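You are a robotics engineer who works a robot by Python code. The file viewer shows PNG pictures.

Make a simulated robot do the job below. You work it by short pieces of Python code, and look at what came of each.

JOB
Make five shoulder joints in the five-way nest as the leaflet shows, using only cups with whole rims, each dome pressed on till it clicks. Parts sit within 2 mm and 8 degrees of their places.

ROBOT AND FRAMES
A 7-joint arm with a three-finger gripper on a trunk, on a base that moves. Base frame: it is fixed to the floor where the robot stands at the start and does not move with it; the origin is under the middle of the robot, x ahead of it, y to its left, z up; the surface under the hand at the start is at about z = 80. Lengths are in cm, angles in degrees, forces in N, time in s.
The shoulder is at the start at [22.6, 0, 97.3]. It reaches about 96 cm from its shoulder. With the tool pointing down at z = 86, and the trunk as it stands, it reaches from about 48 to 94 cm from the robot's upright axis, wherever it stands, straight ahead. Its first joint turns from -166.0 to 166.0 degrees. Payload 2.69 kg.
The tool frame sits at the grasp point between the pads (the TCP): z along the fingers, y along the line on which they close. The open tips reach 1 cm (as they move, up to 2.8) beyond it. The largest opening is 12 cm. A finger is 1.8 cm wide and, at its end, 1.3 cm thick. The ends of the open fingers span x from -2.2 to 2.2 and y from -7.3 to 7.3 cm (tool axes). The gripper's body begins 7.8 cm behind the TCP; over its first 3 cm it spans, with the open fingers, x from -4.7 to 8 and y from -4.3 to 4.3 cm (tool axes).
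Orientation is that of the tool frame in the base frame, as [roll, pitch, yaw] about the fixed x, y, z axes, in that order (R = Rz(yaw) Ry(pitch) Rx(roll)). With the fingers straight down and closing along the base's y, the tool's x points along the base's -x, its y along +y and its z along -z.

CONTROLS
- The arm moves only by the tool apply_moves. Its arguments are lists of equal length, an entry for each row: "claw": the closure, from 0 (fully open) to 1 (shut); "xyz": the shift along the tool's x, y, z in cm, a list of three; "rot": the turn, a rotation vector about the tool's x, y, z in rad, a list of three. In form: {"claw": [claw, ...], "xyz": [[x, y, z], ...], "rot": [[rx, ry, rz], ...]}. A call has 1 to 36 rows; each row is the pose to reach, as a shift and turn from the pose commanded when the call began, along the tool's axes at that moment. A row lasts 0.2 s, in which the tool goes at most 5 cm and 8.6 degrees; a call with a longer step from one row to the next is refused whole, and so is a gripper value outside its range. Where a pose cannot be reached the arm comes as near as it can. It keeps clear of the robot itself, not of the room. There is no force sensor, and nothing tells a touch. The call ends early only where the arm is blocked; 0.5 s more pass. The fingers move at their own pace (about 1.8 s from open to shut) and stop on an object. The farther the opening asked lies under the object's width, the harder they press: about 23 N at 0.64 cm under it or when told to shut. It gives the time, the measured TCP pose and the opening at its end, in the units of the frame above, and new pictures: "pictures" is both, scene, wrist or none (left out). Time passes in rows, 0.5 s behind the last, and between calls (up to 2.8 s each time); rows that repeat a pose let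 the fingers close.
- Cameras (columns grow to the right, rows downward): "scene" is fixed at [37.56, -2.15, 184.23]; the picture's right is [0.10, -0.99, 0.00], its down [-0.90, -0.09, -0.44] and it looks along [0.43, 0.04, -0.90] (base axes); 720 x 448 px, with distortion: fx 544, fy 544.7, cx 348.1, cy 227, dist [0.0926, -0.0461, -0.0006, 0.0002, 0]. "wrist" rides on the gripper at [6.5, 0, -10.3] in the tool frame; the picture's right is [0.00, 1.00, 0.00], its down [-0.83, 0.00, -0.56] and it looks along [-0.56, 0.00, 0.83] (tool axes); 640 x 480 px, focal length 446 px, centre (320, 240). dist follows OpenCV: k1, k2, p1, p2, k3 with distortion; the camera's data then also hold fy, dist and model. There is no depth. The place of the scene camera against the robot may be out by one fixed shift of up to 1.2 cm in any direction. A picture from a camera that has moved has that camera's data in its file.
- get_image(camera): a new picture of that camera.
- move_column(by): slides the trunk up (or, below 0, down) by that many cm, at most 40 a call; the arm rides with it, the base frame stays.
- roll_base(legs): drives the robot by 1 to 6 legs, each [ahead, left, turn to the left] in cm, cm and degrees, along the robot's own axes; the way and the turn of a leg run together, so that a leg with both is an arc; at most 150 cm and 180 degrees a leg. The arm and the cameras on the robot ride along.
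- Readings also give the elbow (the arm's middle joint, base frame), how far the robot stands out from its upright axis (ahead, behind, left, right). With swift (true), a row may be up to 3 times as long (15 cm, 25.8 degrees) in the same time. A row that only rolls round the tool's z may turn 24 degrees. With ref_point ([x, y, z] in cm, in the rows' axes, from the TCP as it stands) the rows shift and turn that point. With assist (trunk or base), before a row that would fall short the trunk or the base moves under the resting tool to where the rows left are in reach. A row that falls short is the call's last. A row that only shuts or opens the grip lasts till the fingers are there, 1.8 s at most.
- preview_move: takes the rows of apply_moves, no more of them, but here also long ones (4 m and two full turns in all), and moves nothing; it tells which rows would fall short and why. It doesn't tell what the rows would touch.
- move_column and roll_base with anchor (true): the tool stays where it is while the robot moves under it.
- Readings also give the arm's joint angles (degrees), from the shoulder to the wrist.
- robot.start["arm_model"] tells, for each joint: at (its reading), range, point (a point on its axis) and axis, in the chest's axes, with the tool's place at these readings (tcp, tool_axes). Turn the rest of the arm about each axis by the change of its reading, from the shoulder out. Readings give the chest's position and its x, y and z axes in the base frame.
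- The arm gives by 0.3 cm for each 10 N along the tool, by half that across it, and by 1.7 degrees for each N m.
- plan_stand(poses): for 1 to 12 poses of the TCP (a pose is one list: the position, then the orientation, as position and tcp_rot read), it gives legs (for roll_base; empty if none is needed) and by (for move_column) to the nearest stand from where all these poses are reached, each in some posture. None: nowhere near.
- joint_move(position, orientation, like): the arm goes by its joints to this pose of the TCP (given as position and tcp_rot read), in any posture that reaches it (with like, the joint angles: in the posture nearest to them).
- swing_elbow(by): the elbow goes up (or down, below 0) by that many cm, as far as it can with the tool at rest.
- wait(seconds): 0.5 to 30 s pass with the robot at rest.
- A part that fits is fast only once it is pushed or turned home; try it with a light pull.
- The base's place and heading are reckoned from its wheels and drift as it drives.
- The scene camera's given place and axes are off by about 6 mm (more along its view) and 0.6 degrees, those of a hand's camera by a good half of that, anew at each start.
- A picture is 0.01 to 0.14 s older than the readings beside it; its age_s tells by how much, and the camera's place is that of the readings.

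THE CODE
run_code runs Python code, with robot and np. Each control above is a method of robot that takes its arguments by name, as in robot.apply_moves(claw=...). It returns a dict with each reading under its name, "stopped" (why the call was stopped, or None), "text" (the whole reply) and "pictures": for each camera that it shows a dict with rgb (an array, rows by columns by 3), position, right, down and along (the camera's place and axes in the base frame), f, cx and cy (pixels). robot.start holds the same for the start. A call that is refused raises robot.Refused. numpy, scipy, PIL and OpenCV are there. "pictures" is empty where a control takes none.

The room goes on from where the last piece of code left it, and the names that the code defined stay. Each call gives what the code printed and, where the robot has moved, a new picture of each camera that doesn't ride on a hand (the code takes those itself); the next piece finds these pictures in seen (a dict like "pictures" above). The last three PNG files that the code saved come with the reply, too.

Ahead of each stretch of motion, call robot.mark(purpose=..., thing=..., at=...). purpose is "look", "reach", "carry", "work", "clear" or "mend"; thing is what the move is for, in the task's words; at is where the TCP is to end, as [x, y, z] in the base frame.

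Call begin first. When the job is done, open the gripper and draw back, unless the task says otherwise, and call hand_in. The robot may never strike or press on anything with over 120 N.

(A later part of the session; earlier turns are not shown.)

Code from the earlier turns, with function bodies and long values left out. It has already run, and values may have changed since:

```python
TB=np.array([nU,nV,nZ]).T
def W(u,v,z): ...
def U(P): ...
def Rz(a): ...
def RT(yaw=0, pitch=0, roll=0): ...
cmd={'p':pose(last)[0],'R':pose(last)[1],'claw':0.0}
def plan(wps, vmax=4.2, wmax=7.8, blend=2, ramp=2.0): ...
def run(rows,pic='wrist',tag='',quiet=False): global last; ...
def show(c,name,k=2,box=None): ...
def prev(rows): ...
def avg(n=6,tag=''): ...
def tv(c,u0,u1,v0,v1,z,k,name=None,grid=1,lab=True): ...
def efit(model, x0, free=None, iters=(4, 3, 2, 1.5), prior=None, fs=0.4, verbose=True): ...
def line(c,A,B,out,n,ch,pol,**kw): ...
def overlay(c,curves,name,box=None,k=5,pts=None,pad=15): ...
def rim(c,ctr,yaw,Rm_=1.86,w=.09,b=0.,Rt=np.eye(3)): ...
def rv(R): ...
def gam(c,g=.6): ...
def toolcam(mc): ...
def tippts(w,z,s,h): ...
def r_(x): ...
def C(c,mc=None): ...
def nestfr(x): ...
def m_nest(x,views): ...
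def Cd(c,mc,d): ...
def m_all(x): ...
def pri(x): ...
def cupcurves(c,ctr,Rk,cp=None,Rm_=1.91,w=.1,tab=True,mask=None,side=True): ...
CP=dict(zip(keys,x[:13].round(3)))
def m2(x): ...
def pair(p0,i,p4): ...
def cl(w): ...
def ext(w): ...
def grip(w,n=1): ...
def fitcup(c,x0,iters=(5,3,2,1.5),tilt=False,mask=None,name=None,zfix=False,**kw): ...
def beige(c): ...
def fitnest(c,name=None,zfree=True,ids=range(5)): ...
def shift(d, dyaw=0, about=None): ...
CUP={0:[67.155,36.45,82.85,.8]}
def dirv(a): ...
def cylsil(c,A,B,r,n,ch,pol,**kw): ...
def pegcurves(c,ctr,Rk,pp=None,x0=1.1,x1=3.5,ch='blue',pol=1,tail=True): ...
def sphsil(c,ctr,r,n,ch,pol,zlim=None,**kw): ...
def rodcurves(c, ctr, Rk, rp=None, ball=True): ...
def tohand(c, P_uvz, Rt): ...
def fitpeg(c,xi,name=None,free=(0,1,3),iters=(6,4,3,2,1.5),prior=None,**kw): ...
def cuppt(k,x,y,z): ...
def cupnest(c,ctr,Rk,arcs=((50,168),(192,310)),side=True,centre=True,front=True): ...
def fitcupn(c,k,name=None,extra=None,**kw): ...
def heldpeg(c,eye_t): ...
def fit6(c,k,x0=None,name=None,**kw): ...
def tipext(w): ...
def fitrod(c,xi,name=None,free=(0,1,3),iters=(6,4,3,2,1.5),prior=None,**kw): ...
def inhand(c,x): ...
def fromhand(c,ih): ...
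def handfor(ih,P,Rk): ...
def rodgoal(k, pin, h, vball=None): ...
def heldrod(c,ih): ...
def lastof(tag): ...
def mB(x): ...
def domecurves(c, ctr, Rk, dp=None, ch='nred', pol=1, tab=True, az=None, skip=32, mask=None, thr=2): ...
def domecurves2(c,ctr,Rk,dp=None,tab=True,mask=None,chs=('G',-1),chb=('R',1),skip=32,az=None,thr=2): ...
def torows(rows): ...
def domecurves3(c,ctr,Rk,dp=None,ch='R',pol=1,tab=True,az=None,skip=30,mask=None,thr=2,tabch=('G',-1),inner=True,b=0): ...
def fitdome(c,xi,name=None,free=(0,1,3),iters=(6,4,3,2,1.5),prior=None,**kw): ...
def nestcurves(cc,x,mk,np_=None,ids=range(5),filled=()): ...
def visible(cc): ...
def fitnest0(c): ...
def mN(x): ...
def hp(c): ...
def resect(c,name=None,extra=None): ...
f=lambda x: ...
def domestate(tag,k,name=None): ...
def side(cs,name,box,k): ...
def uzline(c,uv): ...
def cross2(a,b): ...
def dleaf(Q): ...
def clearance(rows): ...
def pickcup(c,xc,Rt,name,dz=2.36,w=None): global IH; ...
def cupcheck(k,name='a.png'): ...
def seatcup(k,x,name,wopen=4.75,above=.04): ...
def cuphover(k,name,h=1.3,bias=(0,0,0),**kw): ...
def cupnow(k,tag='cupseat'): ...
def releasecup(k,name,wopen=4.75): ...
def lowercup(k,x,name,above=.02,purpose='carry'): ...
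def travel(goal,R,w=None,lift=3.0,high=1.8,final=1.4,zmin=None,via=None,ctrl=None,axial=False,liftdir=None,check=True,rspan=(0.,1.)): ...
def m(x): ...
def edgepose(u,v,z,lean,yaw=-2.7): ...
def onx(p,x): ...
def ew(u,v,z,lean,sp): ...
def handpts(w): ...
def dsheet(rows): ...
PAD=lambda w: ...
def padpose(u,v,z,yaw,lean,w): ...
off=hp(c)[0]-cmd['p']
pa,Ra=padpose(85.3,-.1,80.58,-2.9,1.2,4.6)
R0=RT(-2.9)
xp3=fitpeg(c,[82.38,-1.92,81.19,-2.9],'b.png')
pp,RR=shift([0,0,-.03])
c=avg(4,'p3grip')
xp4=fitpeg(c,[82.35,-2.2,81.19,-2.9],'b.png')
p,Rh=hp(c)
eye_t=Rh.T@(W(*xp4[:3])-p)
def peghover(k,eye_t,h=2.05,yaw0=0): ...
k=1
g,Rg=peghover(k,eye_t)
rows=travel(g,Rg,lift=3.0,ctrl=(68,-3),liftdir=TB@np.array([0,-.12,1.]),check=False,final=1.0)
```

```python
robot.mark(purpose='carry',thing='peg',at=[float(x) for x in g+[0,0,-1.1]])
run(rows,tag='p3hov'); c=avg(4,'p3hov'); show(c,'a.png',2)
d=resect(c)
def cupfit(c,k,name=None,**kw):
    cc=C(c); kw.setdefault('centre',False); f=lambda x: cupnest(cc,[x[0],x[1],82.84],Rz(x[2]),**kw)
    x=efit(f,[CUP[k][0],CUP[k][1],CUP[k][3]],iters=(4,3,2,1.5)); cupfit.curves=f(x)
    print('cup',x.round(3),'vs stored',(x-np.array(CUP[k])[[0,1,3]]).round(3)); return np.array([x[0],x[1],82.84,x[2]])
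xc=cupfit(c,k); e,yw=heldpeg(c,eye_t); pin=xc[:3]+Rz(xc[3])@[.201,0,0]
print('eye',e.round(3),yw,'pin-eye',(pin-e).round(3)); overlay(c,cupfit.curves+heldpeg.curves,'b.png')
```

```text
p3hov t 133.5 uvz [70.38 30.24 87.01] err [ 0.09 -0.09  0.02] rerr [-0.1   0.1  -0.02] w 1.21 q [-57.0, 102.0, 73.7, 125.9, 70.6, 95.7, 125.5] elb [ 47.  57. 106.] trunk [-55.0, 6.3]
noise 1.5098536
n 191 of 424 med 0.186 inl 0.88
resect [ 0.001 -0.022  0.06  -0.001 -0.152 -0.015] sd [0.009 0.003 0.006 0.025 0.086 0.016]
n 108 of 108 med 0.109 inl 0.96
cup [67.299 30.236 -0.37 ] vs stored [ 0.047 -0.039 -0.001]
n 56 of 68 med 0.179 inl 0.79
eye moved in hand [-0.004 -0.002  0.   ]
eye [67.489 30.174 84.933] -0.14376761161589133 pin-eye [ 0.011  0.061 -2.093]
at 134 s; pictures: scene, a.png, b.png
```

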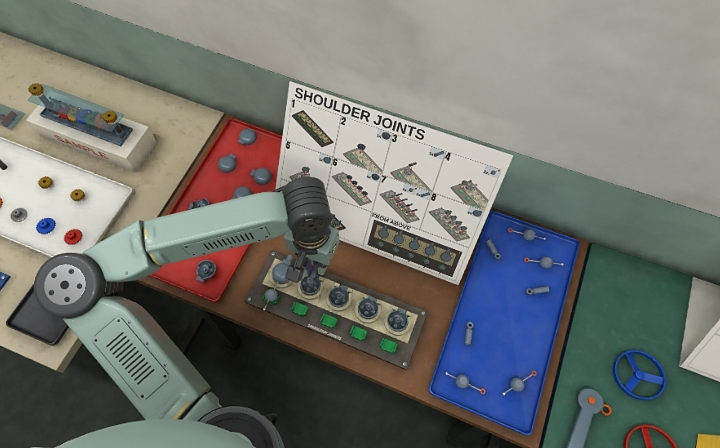

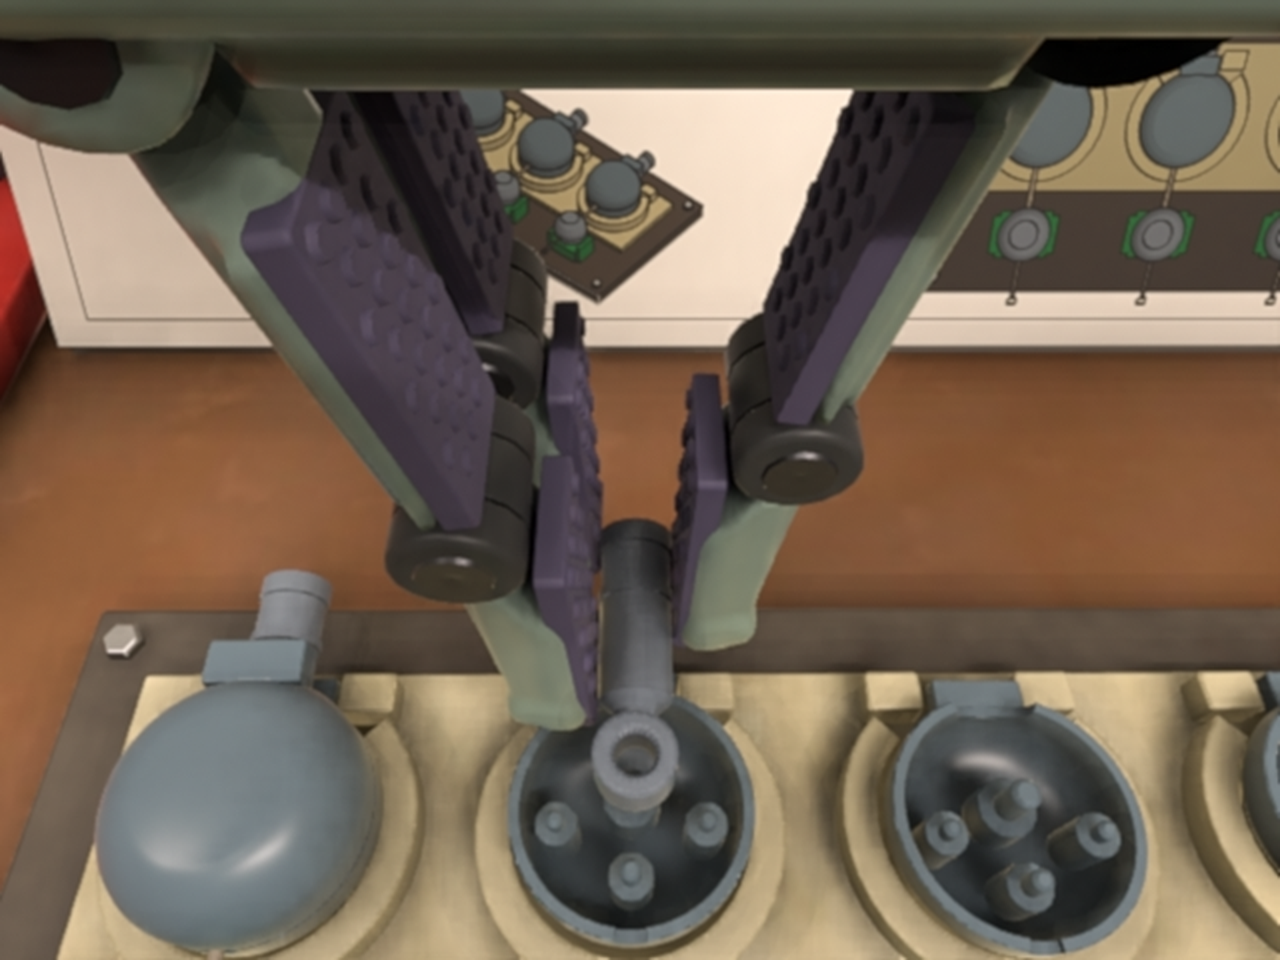

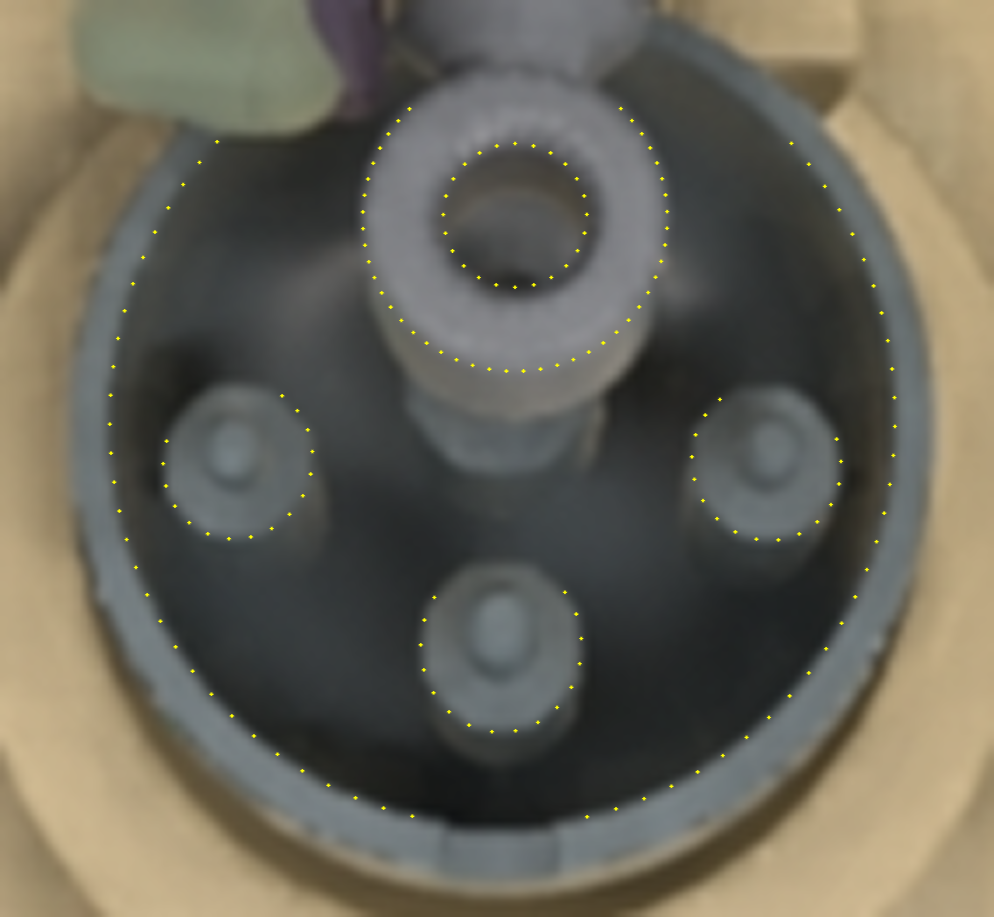

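```python
def lower(dxy,dz,first=.35,v=.35,dyaw=0,about=None,w=None):
    p1,R1=shift([dxy[0],dxy[1],-first],dyaw,about); n=int(np.ceil((abs(dz)-first)/v)); c_=cmd['claw'] if w is None else cl(w)
    return [(p1+[0,0,-(abs(dz)-first)*i/n],R1,c_) for i in range(n+1)]
dd=pin-e
rows=lower(dd[:2],dd[2]+.93)
run(rows,tag='p3set'); c=avg(4,'p3set'); show(c,'a.png',2)
resect(c); xc=cupfit(c,k,arcs=((80,168),(192,290))); e,yw=heldpeg(c,eye_t); pin=xc[:3]+Rz(xc[3])@[.201,0,0]
print('eye',e.round(3),yw,'pin-eye',(pin-e).round(3)); overlay(c,cupfit.curves+heldpeg.curves,'b.png')
```

```text
p3set t 134.6 uvz [70.26 30.39 85.72] err [-0.04  0.   -0.11] rerr [-0.1   0.1  -0.02] w 1.21 q [-57.1, 101.1, 75.3, 126.7, 72.2, 94.9, 125.4] elb [ 47.  58. 105.] trunk [-55.0, 6.3]
noise 5.9571056
n 163 of 324 med 0.204 inl 0.84
resect [ 0.024 -0.028 -0.045 -0.091 -0.055  0.044] sd [0.006 0.003 0.006 0.035 0.074 0.021]
n 106 of 108 med 0.167 inl 0.99
cup [67.298 30.237 -0.36 ] vs stored [ 0.046 -0.038  0.008]
n 55 of 68 med 0.165 inl 0.87
eye moved in hand [ 0.003 -0.001  0.   ]
eye [67.466 30.271 83.67 ] -0.1582567008191596 pin-eye [ 0.033 -0.035 -0.83 ]
at 135 s; pictures: scene, a.png, b.png
```

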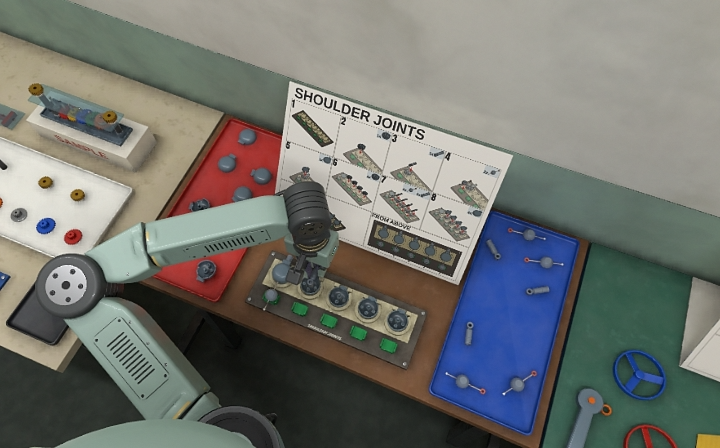

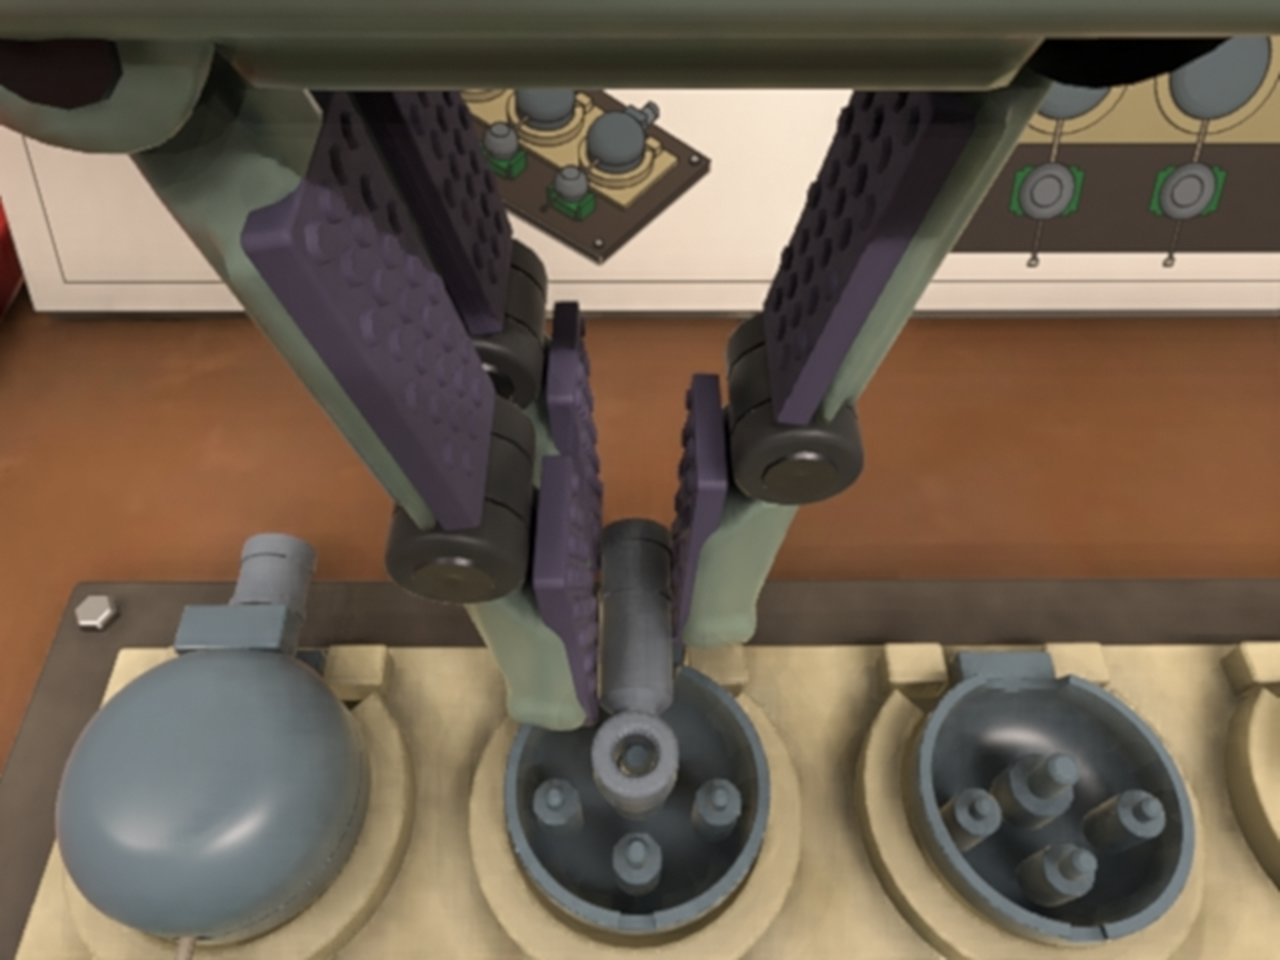

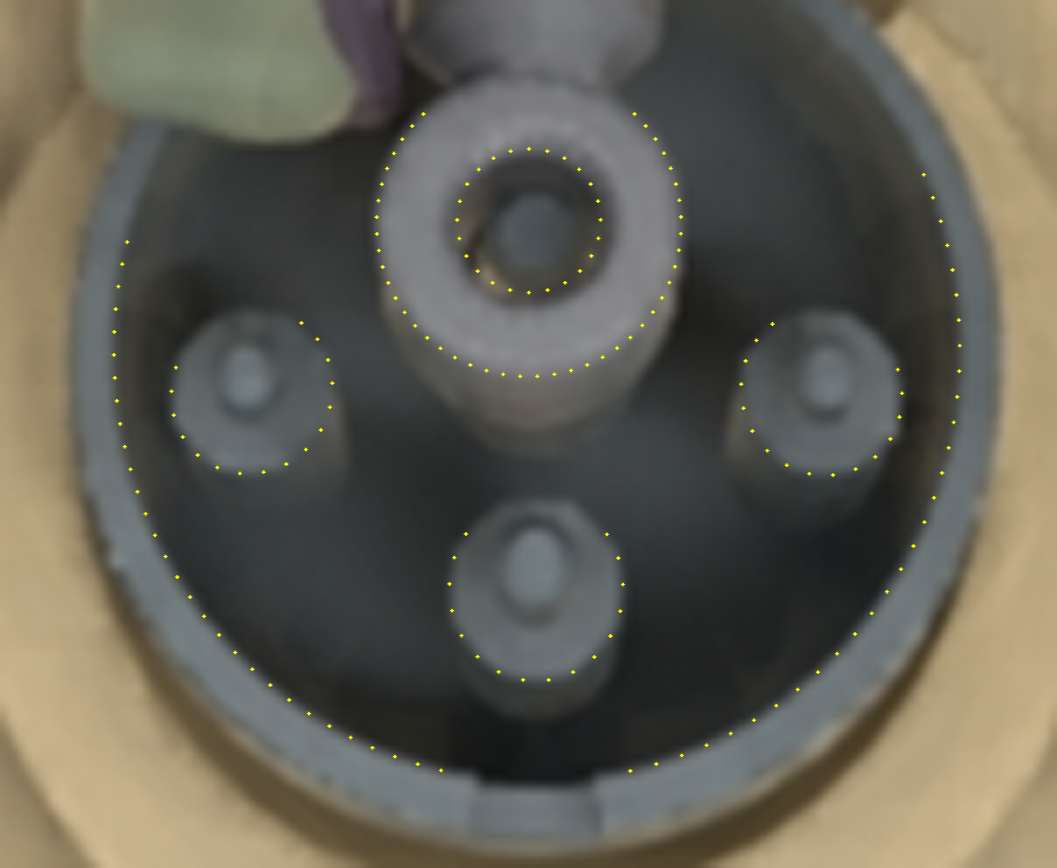

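```python
CUP[k]=list(xc)
def release(w,up,rise=.08):
    p0=cmd['p'].copy(); R=cmd['R'].copy(); c_=cl(w)
    return [(p0+[0,0,rise],R,c_),(p0+[0,0,rise],R,c_),(p0+[0,0,rise+up*.2],R,c_),(p0+[0,0,rise+up*.6],R,c_),(p0+[0,0,rise+up],R,c_)]
rows=release(1.7,2.2)
robot.mark(purpose='clear',thing='peg',at=[float(x) for x in rows[-1][0]])
run(rows,tag='p3rel'); c=avg(4,'p3rel'); show(c,'a.png',2)
resect(c); xc=cupfit(c,k,arcs=((80,168),(192,290)))
xq=fitpeg(c,[*cuppt(k,.2,0,.435),0],'b.png',free=(0,1,2,3)); print(xq-np.r_[cuppt(k,.2,0,0),0,0,0])
```

```text
p3rel t 136.2 uvz [70.37 30.33 88.15] err [ 0.06 -0.06  0.04] rerr [ 0.   -0.   -0.02] w 1.73 q [-57.0, 102.6, 72.3, 125.2, 69.5, 96.6, 125.7] elb [ 47.  58. 106.] trunk [-55.0, 6.3]
noise 6.206649
n 191 of 424 med 0.15 inl 0.9
resect [-0.035 -0.078  0.019  0.034 -0.036 -0.   ] sd [0.006 0.003 0.003 0.021 0.046 0.013]
n 108 of 108 med 0.093 inl 1.0
cup [67.3   30.243 -0.435] vs stored [ 0.002  0.006 -0.075]
n 54 of 118 med 0.127 inl 0.81
[-0.02685533  0.00271573  0.34640142 -0.29771513  0.          0.        ]
at 136 s; pictures: scene, a.png, b.png
```

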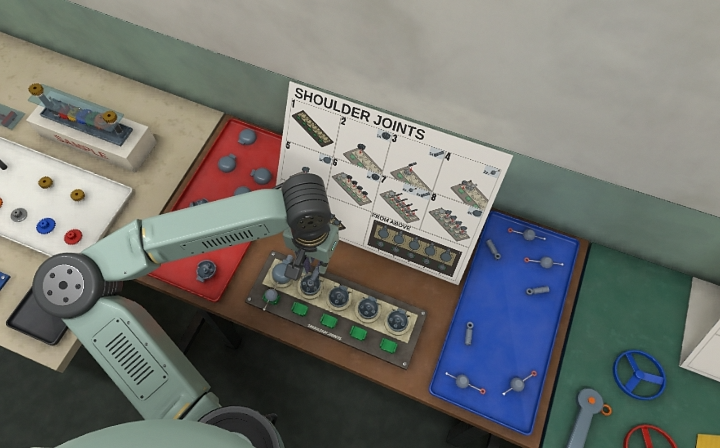

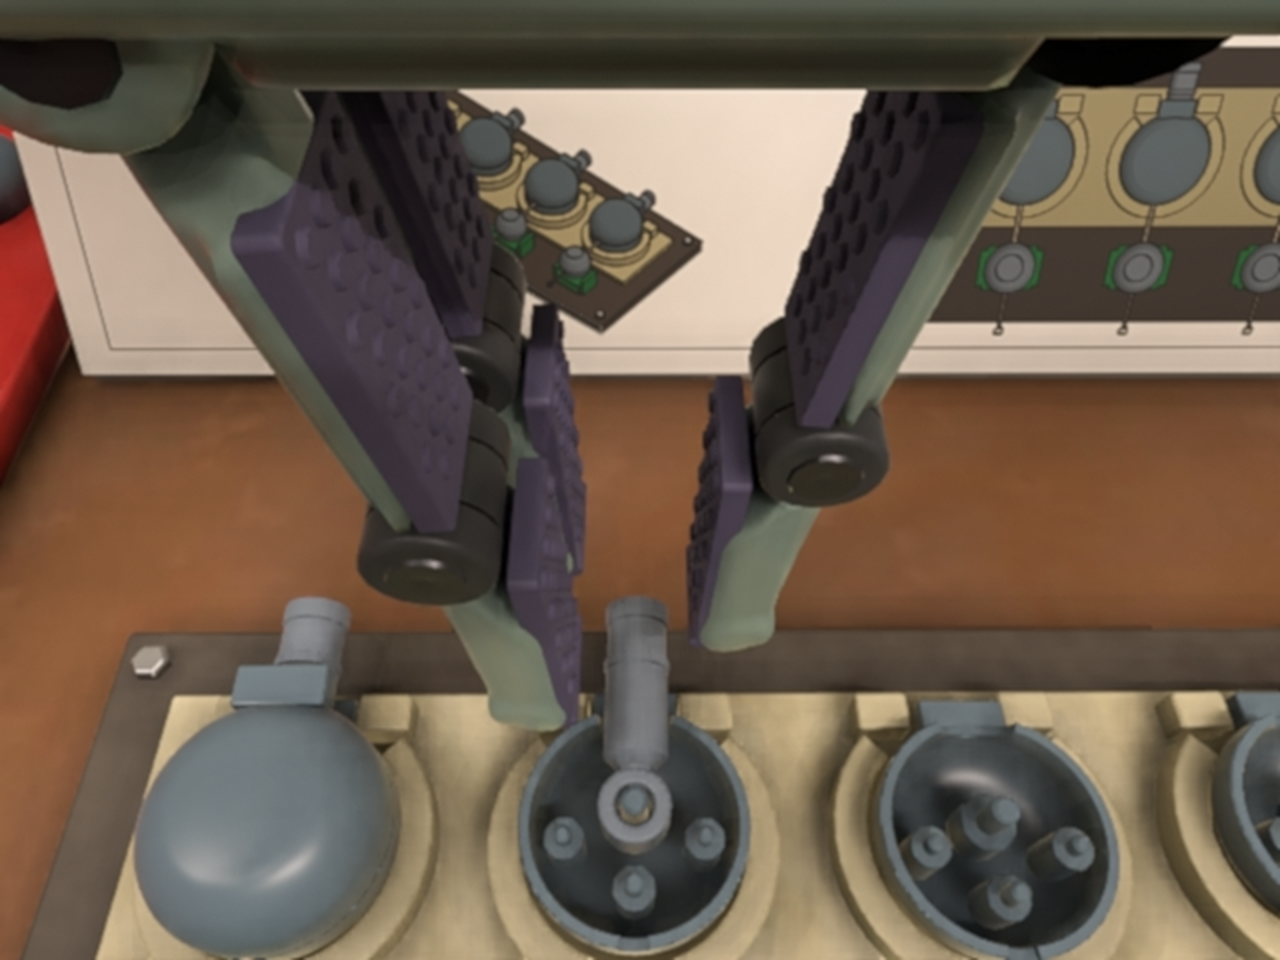

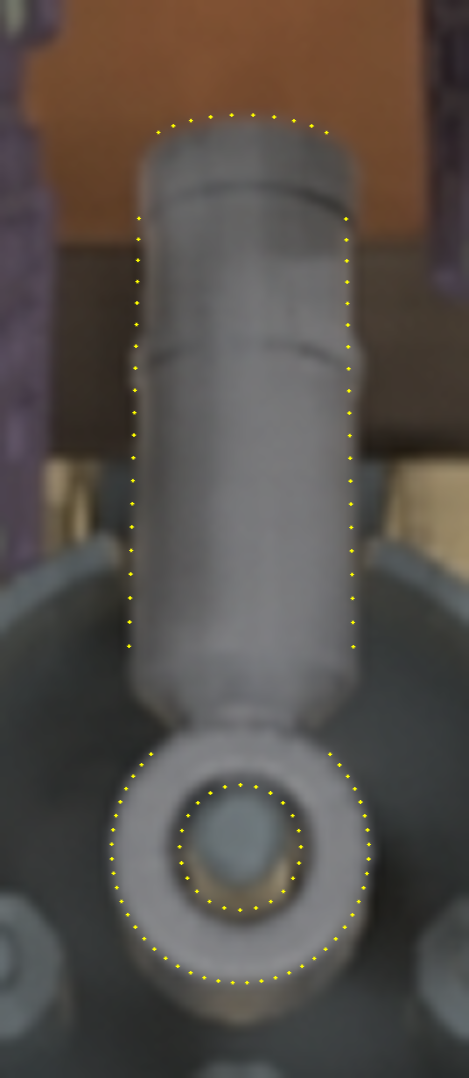

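```python
for t in ('p3pre3','p3down'):
    q=lastof(t); print(fitpeg(q,[88.36,-2.33,81.19,43.8]).round(2), fitrod(q,[95.3,-6.85,82.52,97]).round(2), fitrod(q,[90.58,-11.63,82.52,104.9]).round(2))
g=W(88.27,-2.9,85.2); Rg=RT(15)
rows=travel(g,Rg,w=5.0,lift=.6,ctrl=(70,-6),check=False,final=1.4,zmin=88.8); print(dsheet(rows)); print([U(r[0]).round(1).tolist() for r in rows])
print(dsheet([(W(88.27,-2.9,83.42),Rg,cl(5.0))]), clearance([(W(88.27,-2.9,83.42),Rg,cl(5.0))]))
```

```text
n 118 of 118 med 0.182 inl 0.85
n 145 of 152 med 0.187 inl 0.95
n 63 of 152 med 0.209 inl 0.86
[88.26 -2.33 81.19 43.82  0.    0.  ] [95.19 -6.93 82.52 96.75  0.    0.  ] [ 90.53 -11.63  82.52 105.93   0.     0.  ]
n 118 of 118 med 0.261 inl 0.78
n 146 of 152 med 0.27 inl 0.89
n 59 of 152 med 0.183 inl 0.88
[88.28 -2.32 81.19 43.64  0.    0.  ] [95.18 -6.92 82.52 96.61  0.    0.  ] [ 90.52 -11.62  82.52 103.97   0.     0.  ]
15 every row is in reach {'leaf': (0.7, 12), 'wall': (5.0, 14), 'wrist-leaf': (2.7, 14), 'arm-leaf': (4.6, 14), 'low': (82.2, 14), 'reach': (62.0, 13)}
[9.05, 9.35, 9.48, 9.3, 8.89, 8.22, 7.23, 5.76, 3.65, 1.34, 0.92, 0.96, 0.88, 0.85, 0.85]
[[70.3, 29.9, 88.4], [70.4, 27.5, 89.1], [70.5, 23.5, 89.6], [70.8, 19.3, 89.7], [71.3, 15.2, 89.7], [72.2, 11.1, 89.7], [73.4, 7.1, 89.7], [75.2, 3.4, 89.7], [77.8, 0.2, 89.7], [81.2, -2.0, 89.7], [84.7, -2.9, 89.4], [87.1, -3.0, 88.2], [88.0, -2.9, 86.5], [88.3, -2.9, 85.5], [88.3, -2.9, 85.2]]
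[0.85] {'leaf': (0.7, 0), 'wall': (5.0, 0), 'wrist-leaf': (2.0, 0), 'arm-leaf': (3.5, 0), 'low': (80.4, 0), 'reach': (61.6, 0)}
at 136 s; pictures: scene
```

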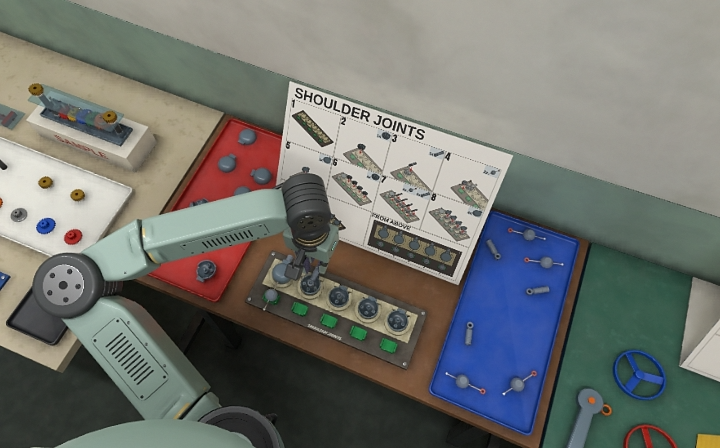

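```python
g=W(88.2,-2.9,85.2); Rg=RT(15)
rows=travel(g,Rg,w=5.0,lift=.6,ctrl=(70,-10),check=False,final=1.4,zmin=88.8); print(dsheet(rows)); print([U(r[0]).round(1).tolist() for r in rows])
for P,y,w in (((91.2,-2.7,83.27),12,1.8),((91.2,-3.0,83.27),10,1.8),((91.2,-3.3,83.27),8,1.8),((91.2,-3.6,83.27),8,1.8)):
    r=[(W(*P),RT(y),cl(w))]; print(P,y,dsheet(r),clearance(r))
```

```text
16 every row is in reach {'leaf': (0.7, 14), 'wall': (5.1, 15), 'wrist-leaf': (2.7, 15), 'arm-leaf': (4.6, 15), 'low': (82.2, 15), 'reach': (62.0, 13)}
[9.04, 9.32, 9.49, 9.42, 9.12, 8.66, 7.98, 6.95, 5.43, 3.6, 2.2, 1.44, 1.16, 0.91, 0.85, 0.85]
[[70.3, 29.9, 88.4], [70.3, 27.7, 89.0], [70.4, 23.9, 89.5], [70.7, 19.9, 89.7], [71.0, 15.9, 89.7], [71.6, 12.0, 89.7], [72.5, 8.1, 89.7], [73.7, 4.3, 89.7], [75.6, 0.8, 89.7], [78.3, -2.0, 89.7], [81.8, -3.4, 89.7], [85.2, -3.6, 89.3], [87.2, -3.2, 88.1], [88.0, -3.0, 86.5], [88.2, -2.9, 85.5], [88.2, -2.9, 85.2]]
(91.2, -2.7, 83.27) 12 [1.29] {'leaf': (0.7, 0), 'wall': (2.0, 0), 'wrist-leaf': (0.2, 0), 'arm-leaf': (1.3, 0), 'low': (80.2, 0), 'reach': (64.1, 0)}
(91.2, -3.0, 83.27) 10 [1.57] {'leaf': (1.1, 0), 'wall': (2.0, 0), 'wrist-leaf': (0.3, 0), 'arm-leaf': (1.5, 0), 'low': (80.2, 0), 'reach': (64.3, 0)}
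(91.2, -3.3, 83.27) 8 [1.86] {'leaf': (1.5, 0), 'wall': (2.0, 0), 'wrist-leaf': (0.6, 0), 'arm-leaf': (1.7, 0), 'low': (80.2, 0), 'reach': (64.4, 0)}
(91.2, -3.6, 83.27) 8 [2.16] {'leaf': (1.8, 0), 'wall': (2.0, 0), 'wrist-leaf': (0.9, 0), 'arm-leaf': (1.9, 0), 'low': (80.2, 0), 'reach': (64.5, 0)}
at 136 s; pictures: scene
```

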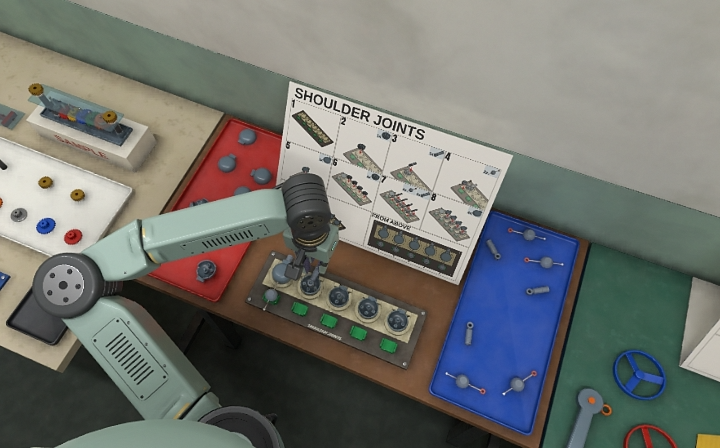

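```python
robot.mark(purpose='reach',thing='peg',at=[float(x) for x in W(88.2,-2.9,83.42)])
run(rows,tag='p5hov'); c=avg(4,'p5hov'); show(c,'a.png',2)
xp=fitpeg(c,[88.27,-2.33,81.19,43.7],'b.png',x0=.9,x1=1.6,tail=False); print(xp.round(3),U(hp(c)[0]).round(3))
```

```text
p5hov t 139.7 uvz [88.21 -2.93 85.16] err [ 0.01 -0.03 -0.04] rerr [-0.03  0.1  -0.  ] w 5.03 q [6.8, 104.9, 92.3, 73.1, 74.9, 92.3, 102.0] elb [ 69.  27. 106.] trunk [-55.0, 6.3]
noise 1.9672445
n 106 of 108 med 0.206 inl 0.92
[88.327 -2.275 81.19  43.815  0.     0.   ] [88.21  -2.938 85.183]
at 140 s; pictures: scene, a.png, b.png
```

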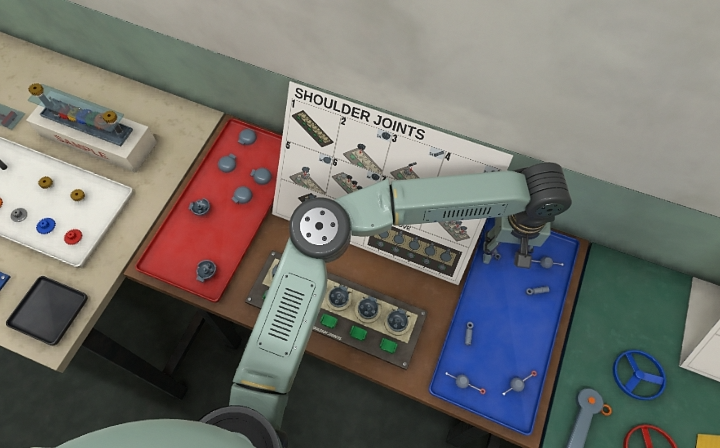

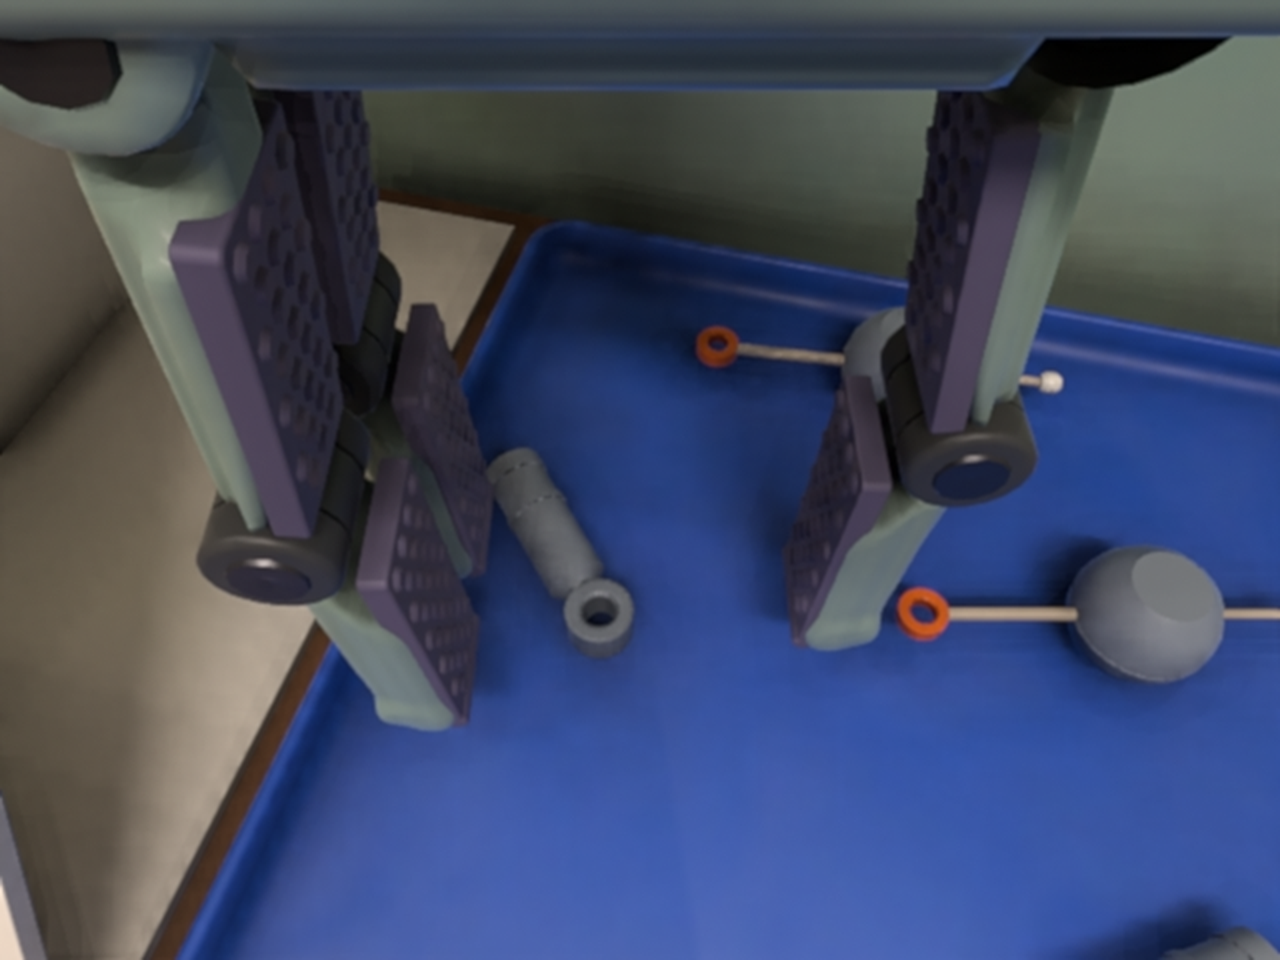

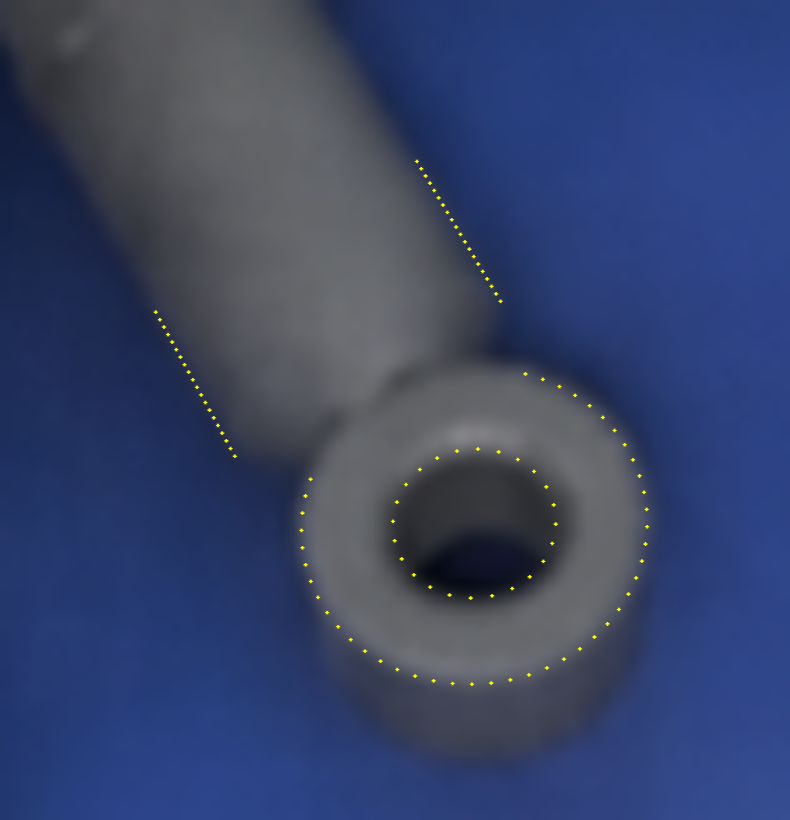

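```python
off=hp(c)[0]-cmd['p']; R15=cmd['R'].copy()
rows=[(W(88.13,-2.87,z)-off,R15,cl(5.0)) for z in (84.7,84.1,83.65,83.43)]
for s in np.linspace(0,1,8)[1:]:
    rows.append((W(88.13,-2.87-1.45*s,83.43-.07*s**3)-off,RT(15-8*s),cl(5.0-3.0*s)))
print(prev(rows),dsheet(rows),clearance(rows))
run(rows,tag='p5push'); c=avg(4,'p5push'); show(c,'a.png',2)
xp=fitpeg(c,[88.2,-3.95,81.19,7],'b.png',iters=(12,8,6,4,3,2,1.5)); print(xp.round(3),U(hp(c)[0]).round(3))
```

```text
every row is in reach [0.78, 0.78, 0.78, 0.78, 1.02, 1.26, 1.5, 1.74, 1.99, 2.24, 2.48] {'leaf': (0.7, 3), 'wall': (5.1, 0), 'wrist-leaf': (2.0, 3), 'arm-leaf': (3.6, 3), 'low': (80.3, 7), 'reach': (62.1, 10)}
p5push t 142.4 uvz [88.03 -4.3  83.34] err [-0.09 -0.02 -0.04] rerr [-0.12  0.19  0.2 ] w 2.01 q [8.4, 103.2, 92.9, 72.5, 76.4, 91.4, 109.0] elb [ 69.  26. 105.] trunk [-55.0, 6.3]
noise 3.0371778
n 26 of 118 med 0.457 inl 0.65
[89.065 -3.549 81.19   8.058  0.     0.   ] [88.095 -4.292 83.385]
at 142 s; pictures: scene, a.png, b.png
```

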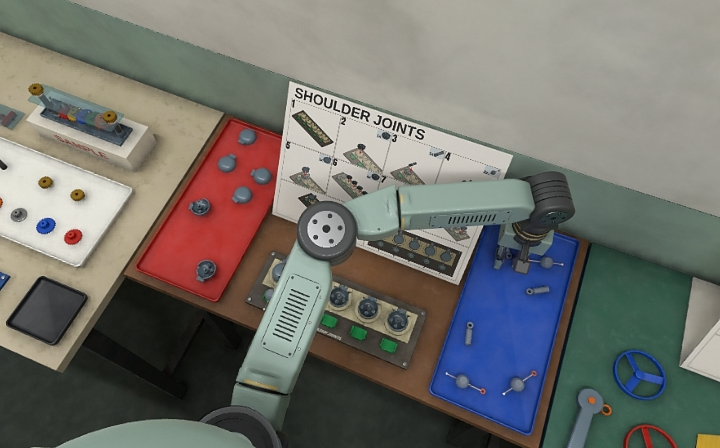

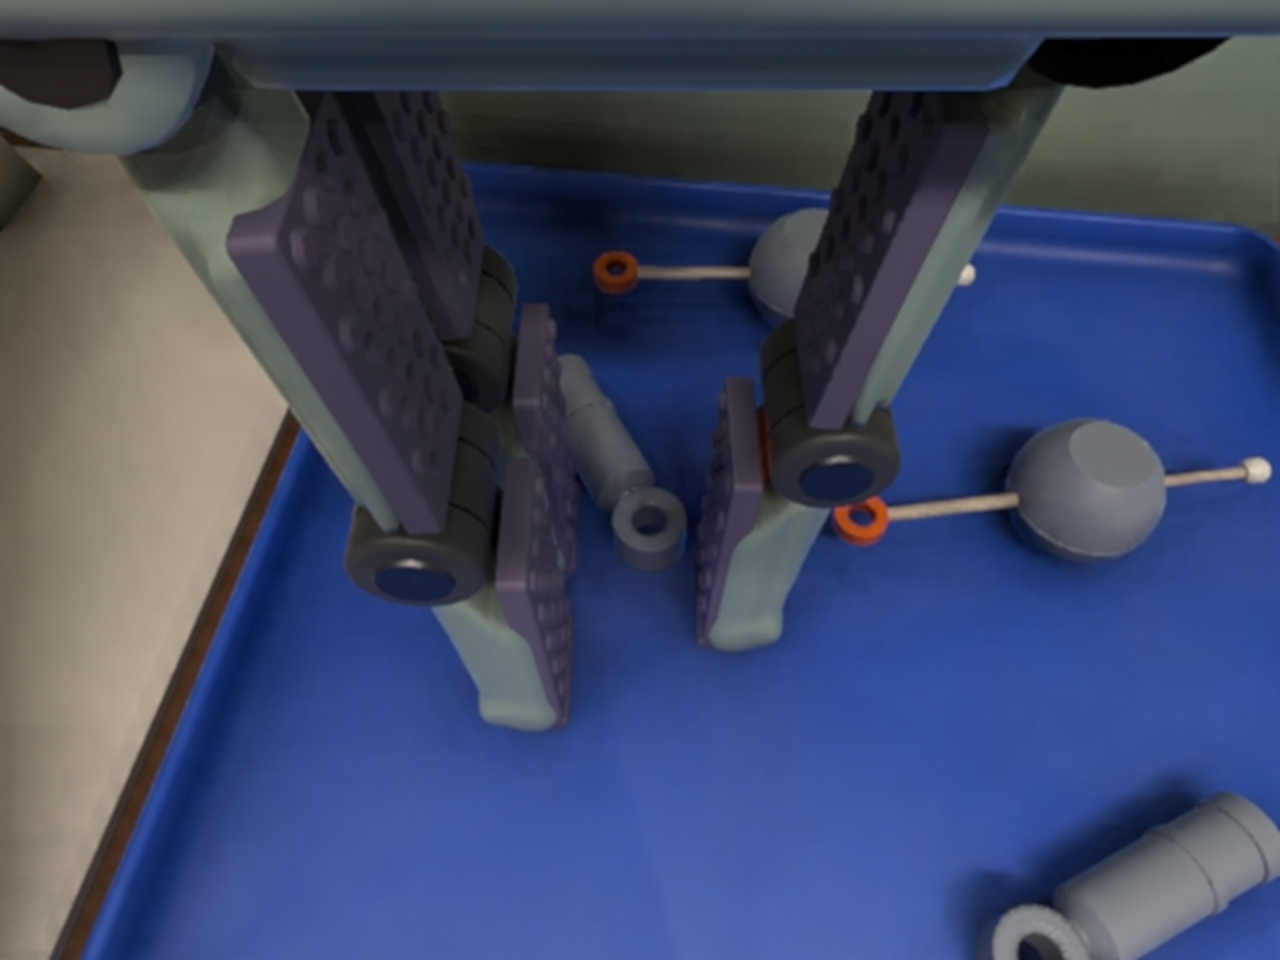

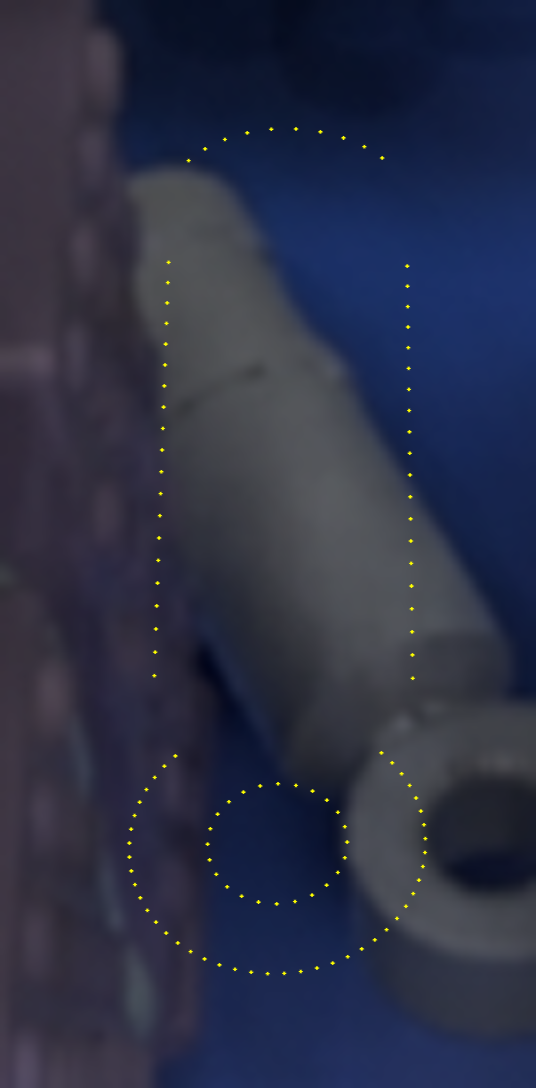

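```python
xp=fitpeg(c,[89.15,-4.45,81.19,35],'b.png',iters=(8,6,4,3,2,1.5),x0=.9,x1=1.7,tail=False); print(xp.round(3),U(hp(c)[0]).round(3))
for d in (2.85,2.5):
  P=xp[:3]+d*dirv(xp[3]); P[2]=83.27
  for pit in (0,5,10):
    r=[(W(*P),RT(xp[3],pit),cl(1.9))]; print(P.round(2),pit,dsheet(r),clearance(r))
print(fitrod(c,[90.53,-11.63,82.52,104.9]).round(2))
tv(c,86,98,-9,3,81.0,70,'c.png')
```

```text
n 103 of 108 med 0.317 inl 0.85
[89.244 -4.457 81.19  33.242  0.     0.   ] [88.095 -4.292 83.385]
[91.63 -2.89 83.27] 0 [1.24] {'leaf': (0.6, 0), 'wall': (1.6, 0), 'wrist-leaf': (0.1, 0), 'arm-leaf': (1.2, 0), 'low': (80.2, 0), 'reach': (64.6, 0)}
[91.63 -2.89 83.27] 5 [1.3] {'leaf': (0.9, 0), 'wall': (3.3, 0), 'wrist-leaf': (1.7, 0), 'arm-leaf': (2.9, 0), 'low': (80.1, 0), 'reach': (63.6, 0)}
[91.63 -2.89 83.27] 10 [1.83] {'leaf': (1.3, 0), 'wall': (4.5, 0), 'wrist-leaf': (3.4, 0), 'arm-leaf': (4.4, 0), 'low': (79.9, 0), 'reach': (62.6, 0)}
[91.33 -3.09 83.27] 0 [1.16] {'leaf': (0.8, 0), 'wall': (1.9, 0), 'wrist-leaf': (0.4, 0), 'arm-leaf': (1.5, 0), 'low': (80.2, 0), 'reach': (64.4, 0)}
[91.33 -3.09 83.27] 5 [1.48] {'leaf': (1.1, 0), 'wall': (3.6, 0), 'wrist-leaf': (2.0, 0), 'arm-leaf': (3.1, 0), 'low': (80.1, 0), 'reach': (63.4, 0)}
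[91.33 -3.09 83.27] 10 [1.98] {'leaf': (1.5, 0), 'wall': (4.8, 0), 'wrist-leaf': (3.7, 0), 'arm-leaf': (4.7, 0), 'low': (79.9, 0), 'reach': (62.4, 0)}
n 127 of 152 med 0.196 inl 0.94
[ 90.56 -11.71  82.52 105.07   0.     0.  ]
at 142 s; pictures: b.png, c.png
```

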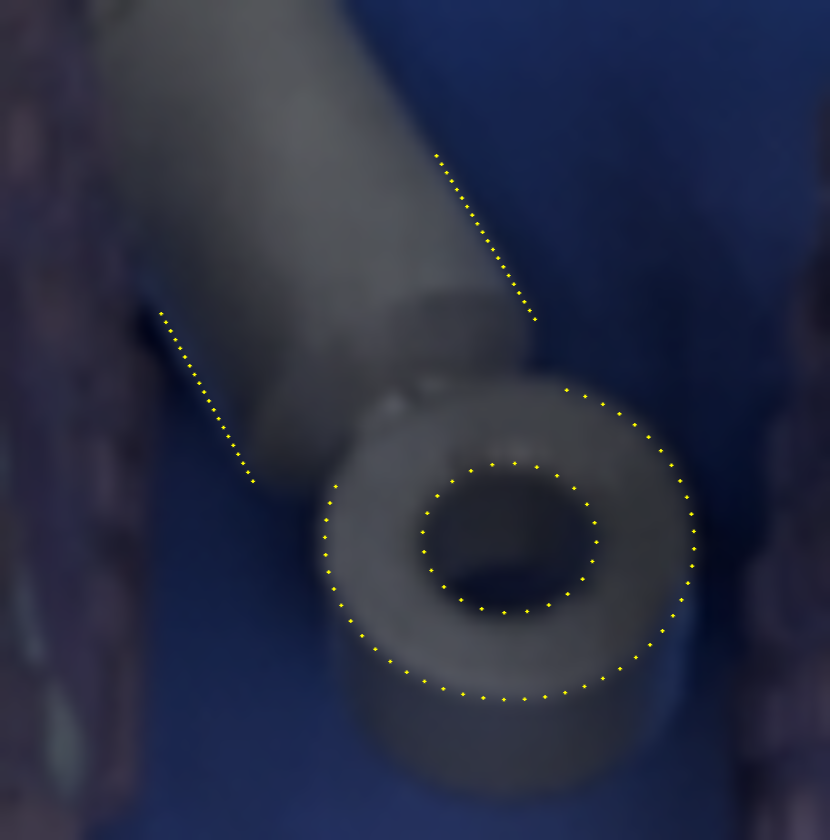

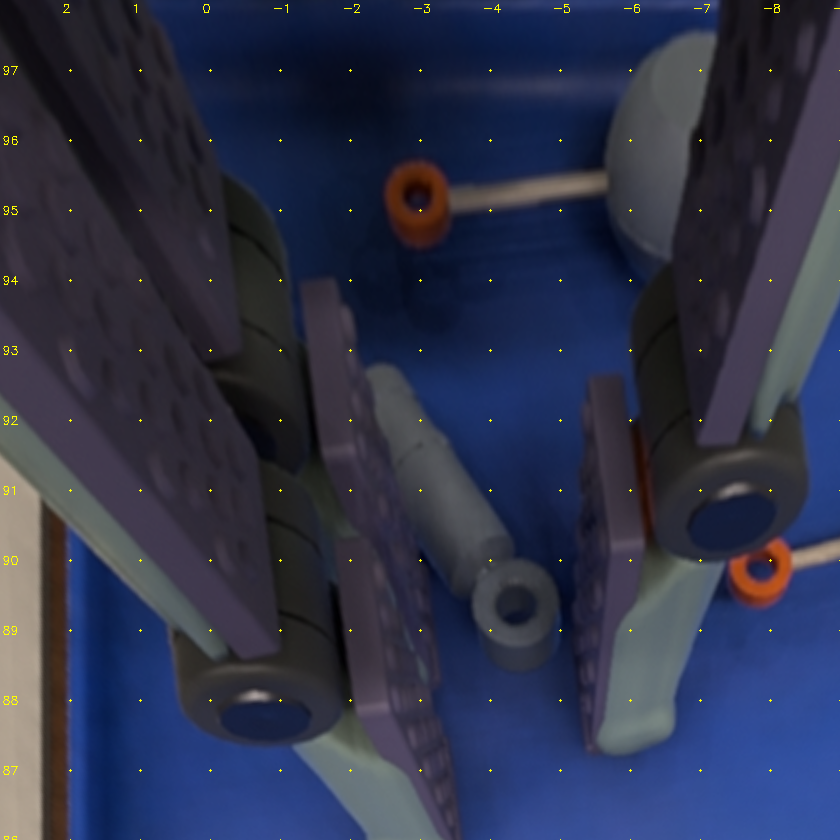

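```python
off=hp(c)[0]-cmd['p']; ya=xp[3]; t_=dirv(ya); n_=dirv(ya+90); p,Rh=hp(c)
cor=U(p+Rh@[-2.2,1.0,2.5]); print('corner',cor, 'lateral',(cor-xp[:3])@n_,'along',(cor-xp[:3])@t_)
def bycorner(al,lat,yaw,pit,w,zlow):
    R=RT(yaw,pit); q=xp[:3]+al*t_+lat*n_; P=W(*q)-R@[-2.2,w/2,2.5]; P[2]=zlow-(R@[2.2,0,tipext(w)])[2]; return (P-off,R,cl(w))
a0=(cor-xp[:3])@t_
rows=[bycorner(a0+.05,.8,13,0,2.4,80.45),bycorner(a0+.2,.95,20,.5,2.4,80.45),bycorner(a0+.6,1.0,27,1.2,2.4,80.45),bycorner(a0+1.3,1.0,32,2,2.05,80.45),bycorner(a0+2.2,1.0,ya,3,2.05,80.45),bycorner(a0+3.0,1.0,ya,3.7,2.05,80.42),bycorner(5.03,1.0,ya,4,2.05,80.37)]
for r in rows:
    Q=U(r[0]+off+handpts(12*(1-r[2]))@r[1].T); Q=Q[Q[:,2]<81.5]; al=(Q-xp[:3])@t_; la=(Q-xp[:3])@n_
    print(U(r[0]).round(2),'gap to peg',round(float(np.hypot(np.maximum(np.maximum(-al,al-3.85),0),la).min()-.62),2))
print(prev(rows),dsheet(rows),clearance(rows))
```

```text
corner [90.13877417 -3.02307533 80.87458775] lateral 0.708679635318309 along 1.5348786137506654
[88.28 -4.57 83.41] gap to peg 0.2
[88.52 -4.59 83.43] gap to peg 0.35
[89.04 -4.53 83.45] gap to peg 0.4
[89.7  -4.14 83.46] gap to peg 0.4
[90.46 -3.7  83.5 ] gap to peg 0.4
[91.1  -3.27 83.49] gap to peg 0.4
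[91.51 -3.01 83.45] gap to peg 0.4
every row is in reach [2.58, 2.46, 2.39, 2.09, 1.79, 1.48, 1.28] {'leaf': (1.0, 6), 'wall': (3.1, 6), 'wrist-leaf': (1.6, 6), 'arm-leaf': (2.8, 6), 'low': (80.3, 6), 'reach': (63.7, 6)}
at 142 s; pictures: scene
```

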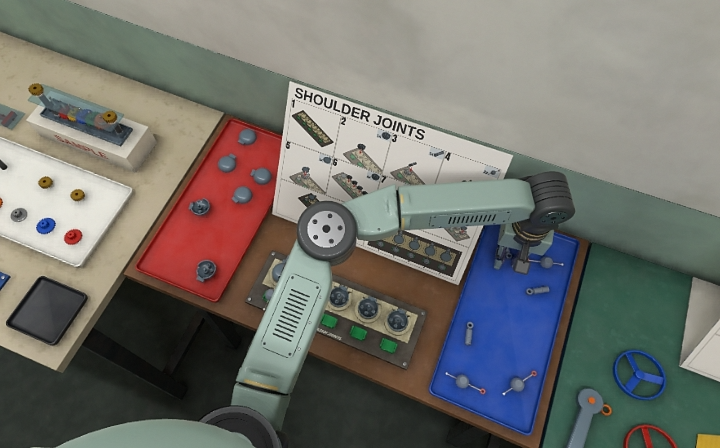

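```python
rows[2]=bycorner(a0+.6,1.0,27,1.2,2.05,80.45)
robot.mark(purpose='reach',thing='peg',at=[float(x) for x in rows[-1][0]])
run(rows,tag='p5pre'); c=avg(4,'p5pre'); show(c,'a.png',2)
xp2=fitpeg(c,xp[:4],'b.png'); p,Rh=hp(c); print(xp2.round(3),U(p).round(3),Rh.T@(W(*xp2[:3])-p),U(p+Rh@[2.2,0,tipext(1.2)]))
```

```text
p5pre t 144.1 uvz [91.3  -3.03 83.4 ] err [-0.21 -0.02 -0.05] rerr [-0.17 -0.11  0.04] w 2.13 q [9.7, 104.6, 96.1, 68.2, 78.2, 90.0, 86.6] elb [ 69.  26. 106.] trunk [-55.0, 6.3]
noise 3.910252
n 118 of 118 med 0.307 inl 0.93
[89.329 -4.468 81.19  34.161  0.     0.   ] [91.438 -3.031 83.464] [ 2.70466144 -0.03758239  2.08964315] [89.77627743 -4.13163195 80.43902761]
at 144 s; pictures: scene, a.png, b.png
```

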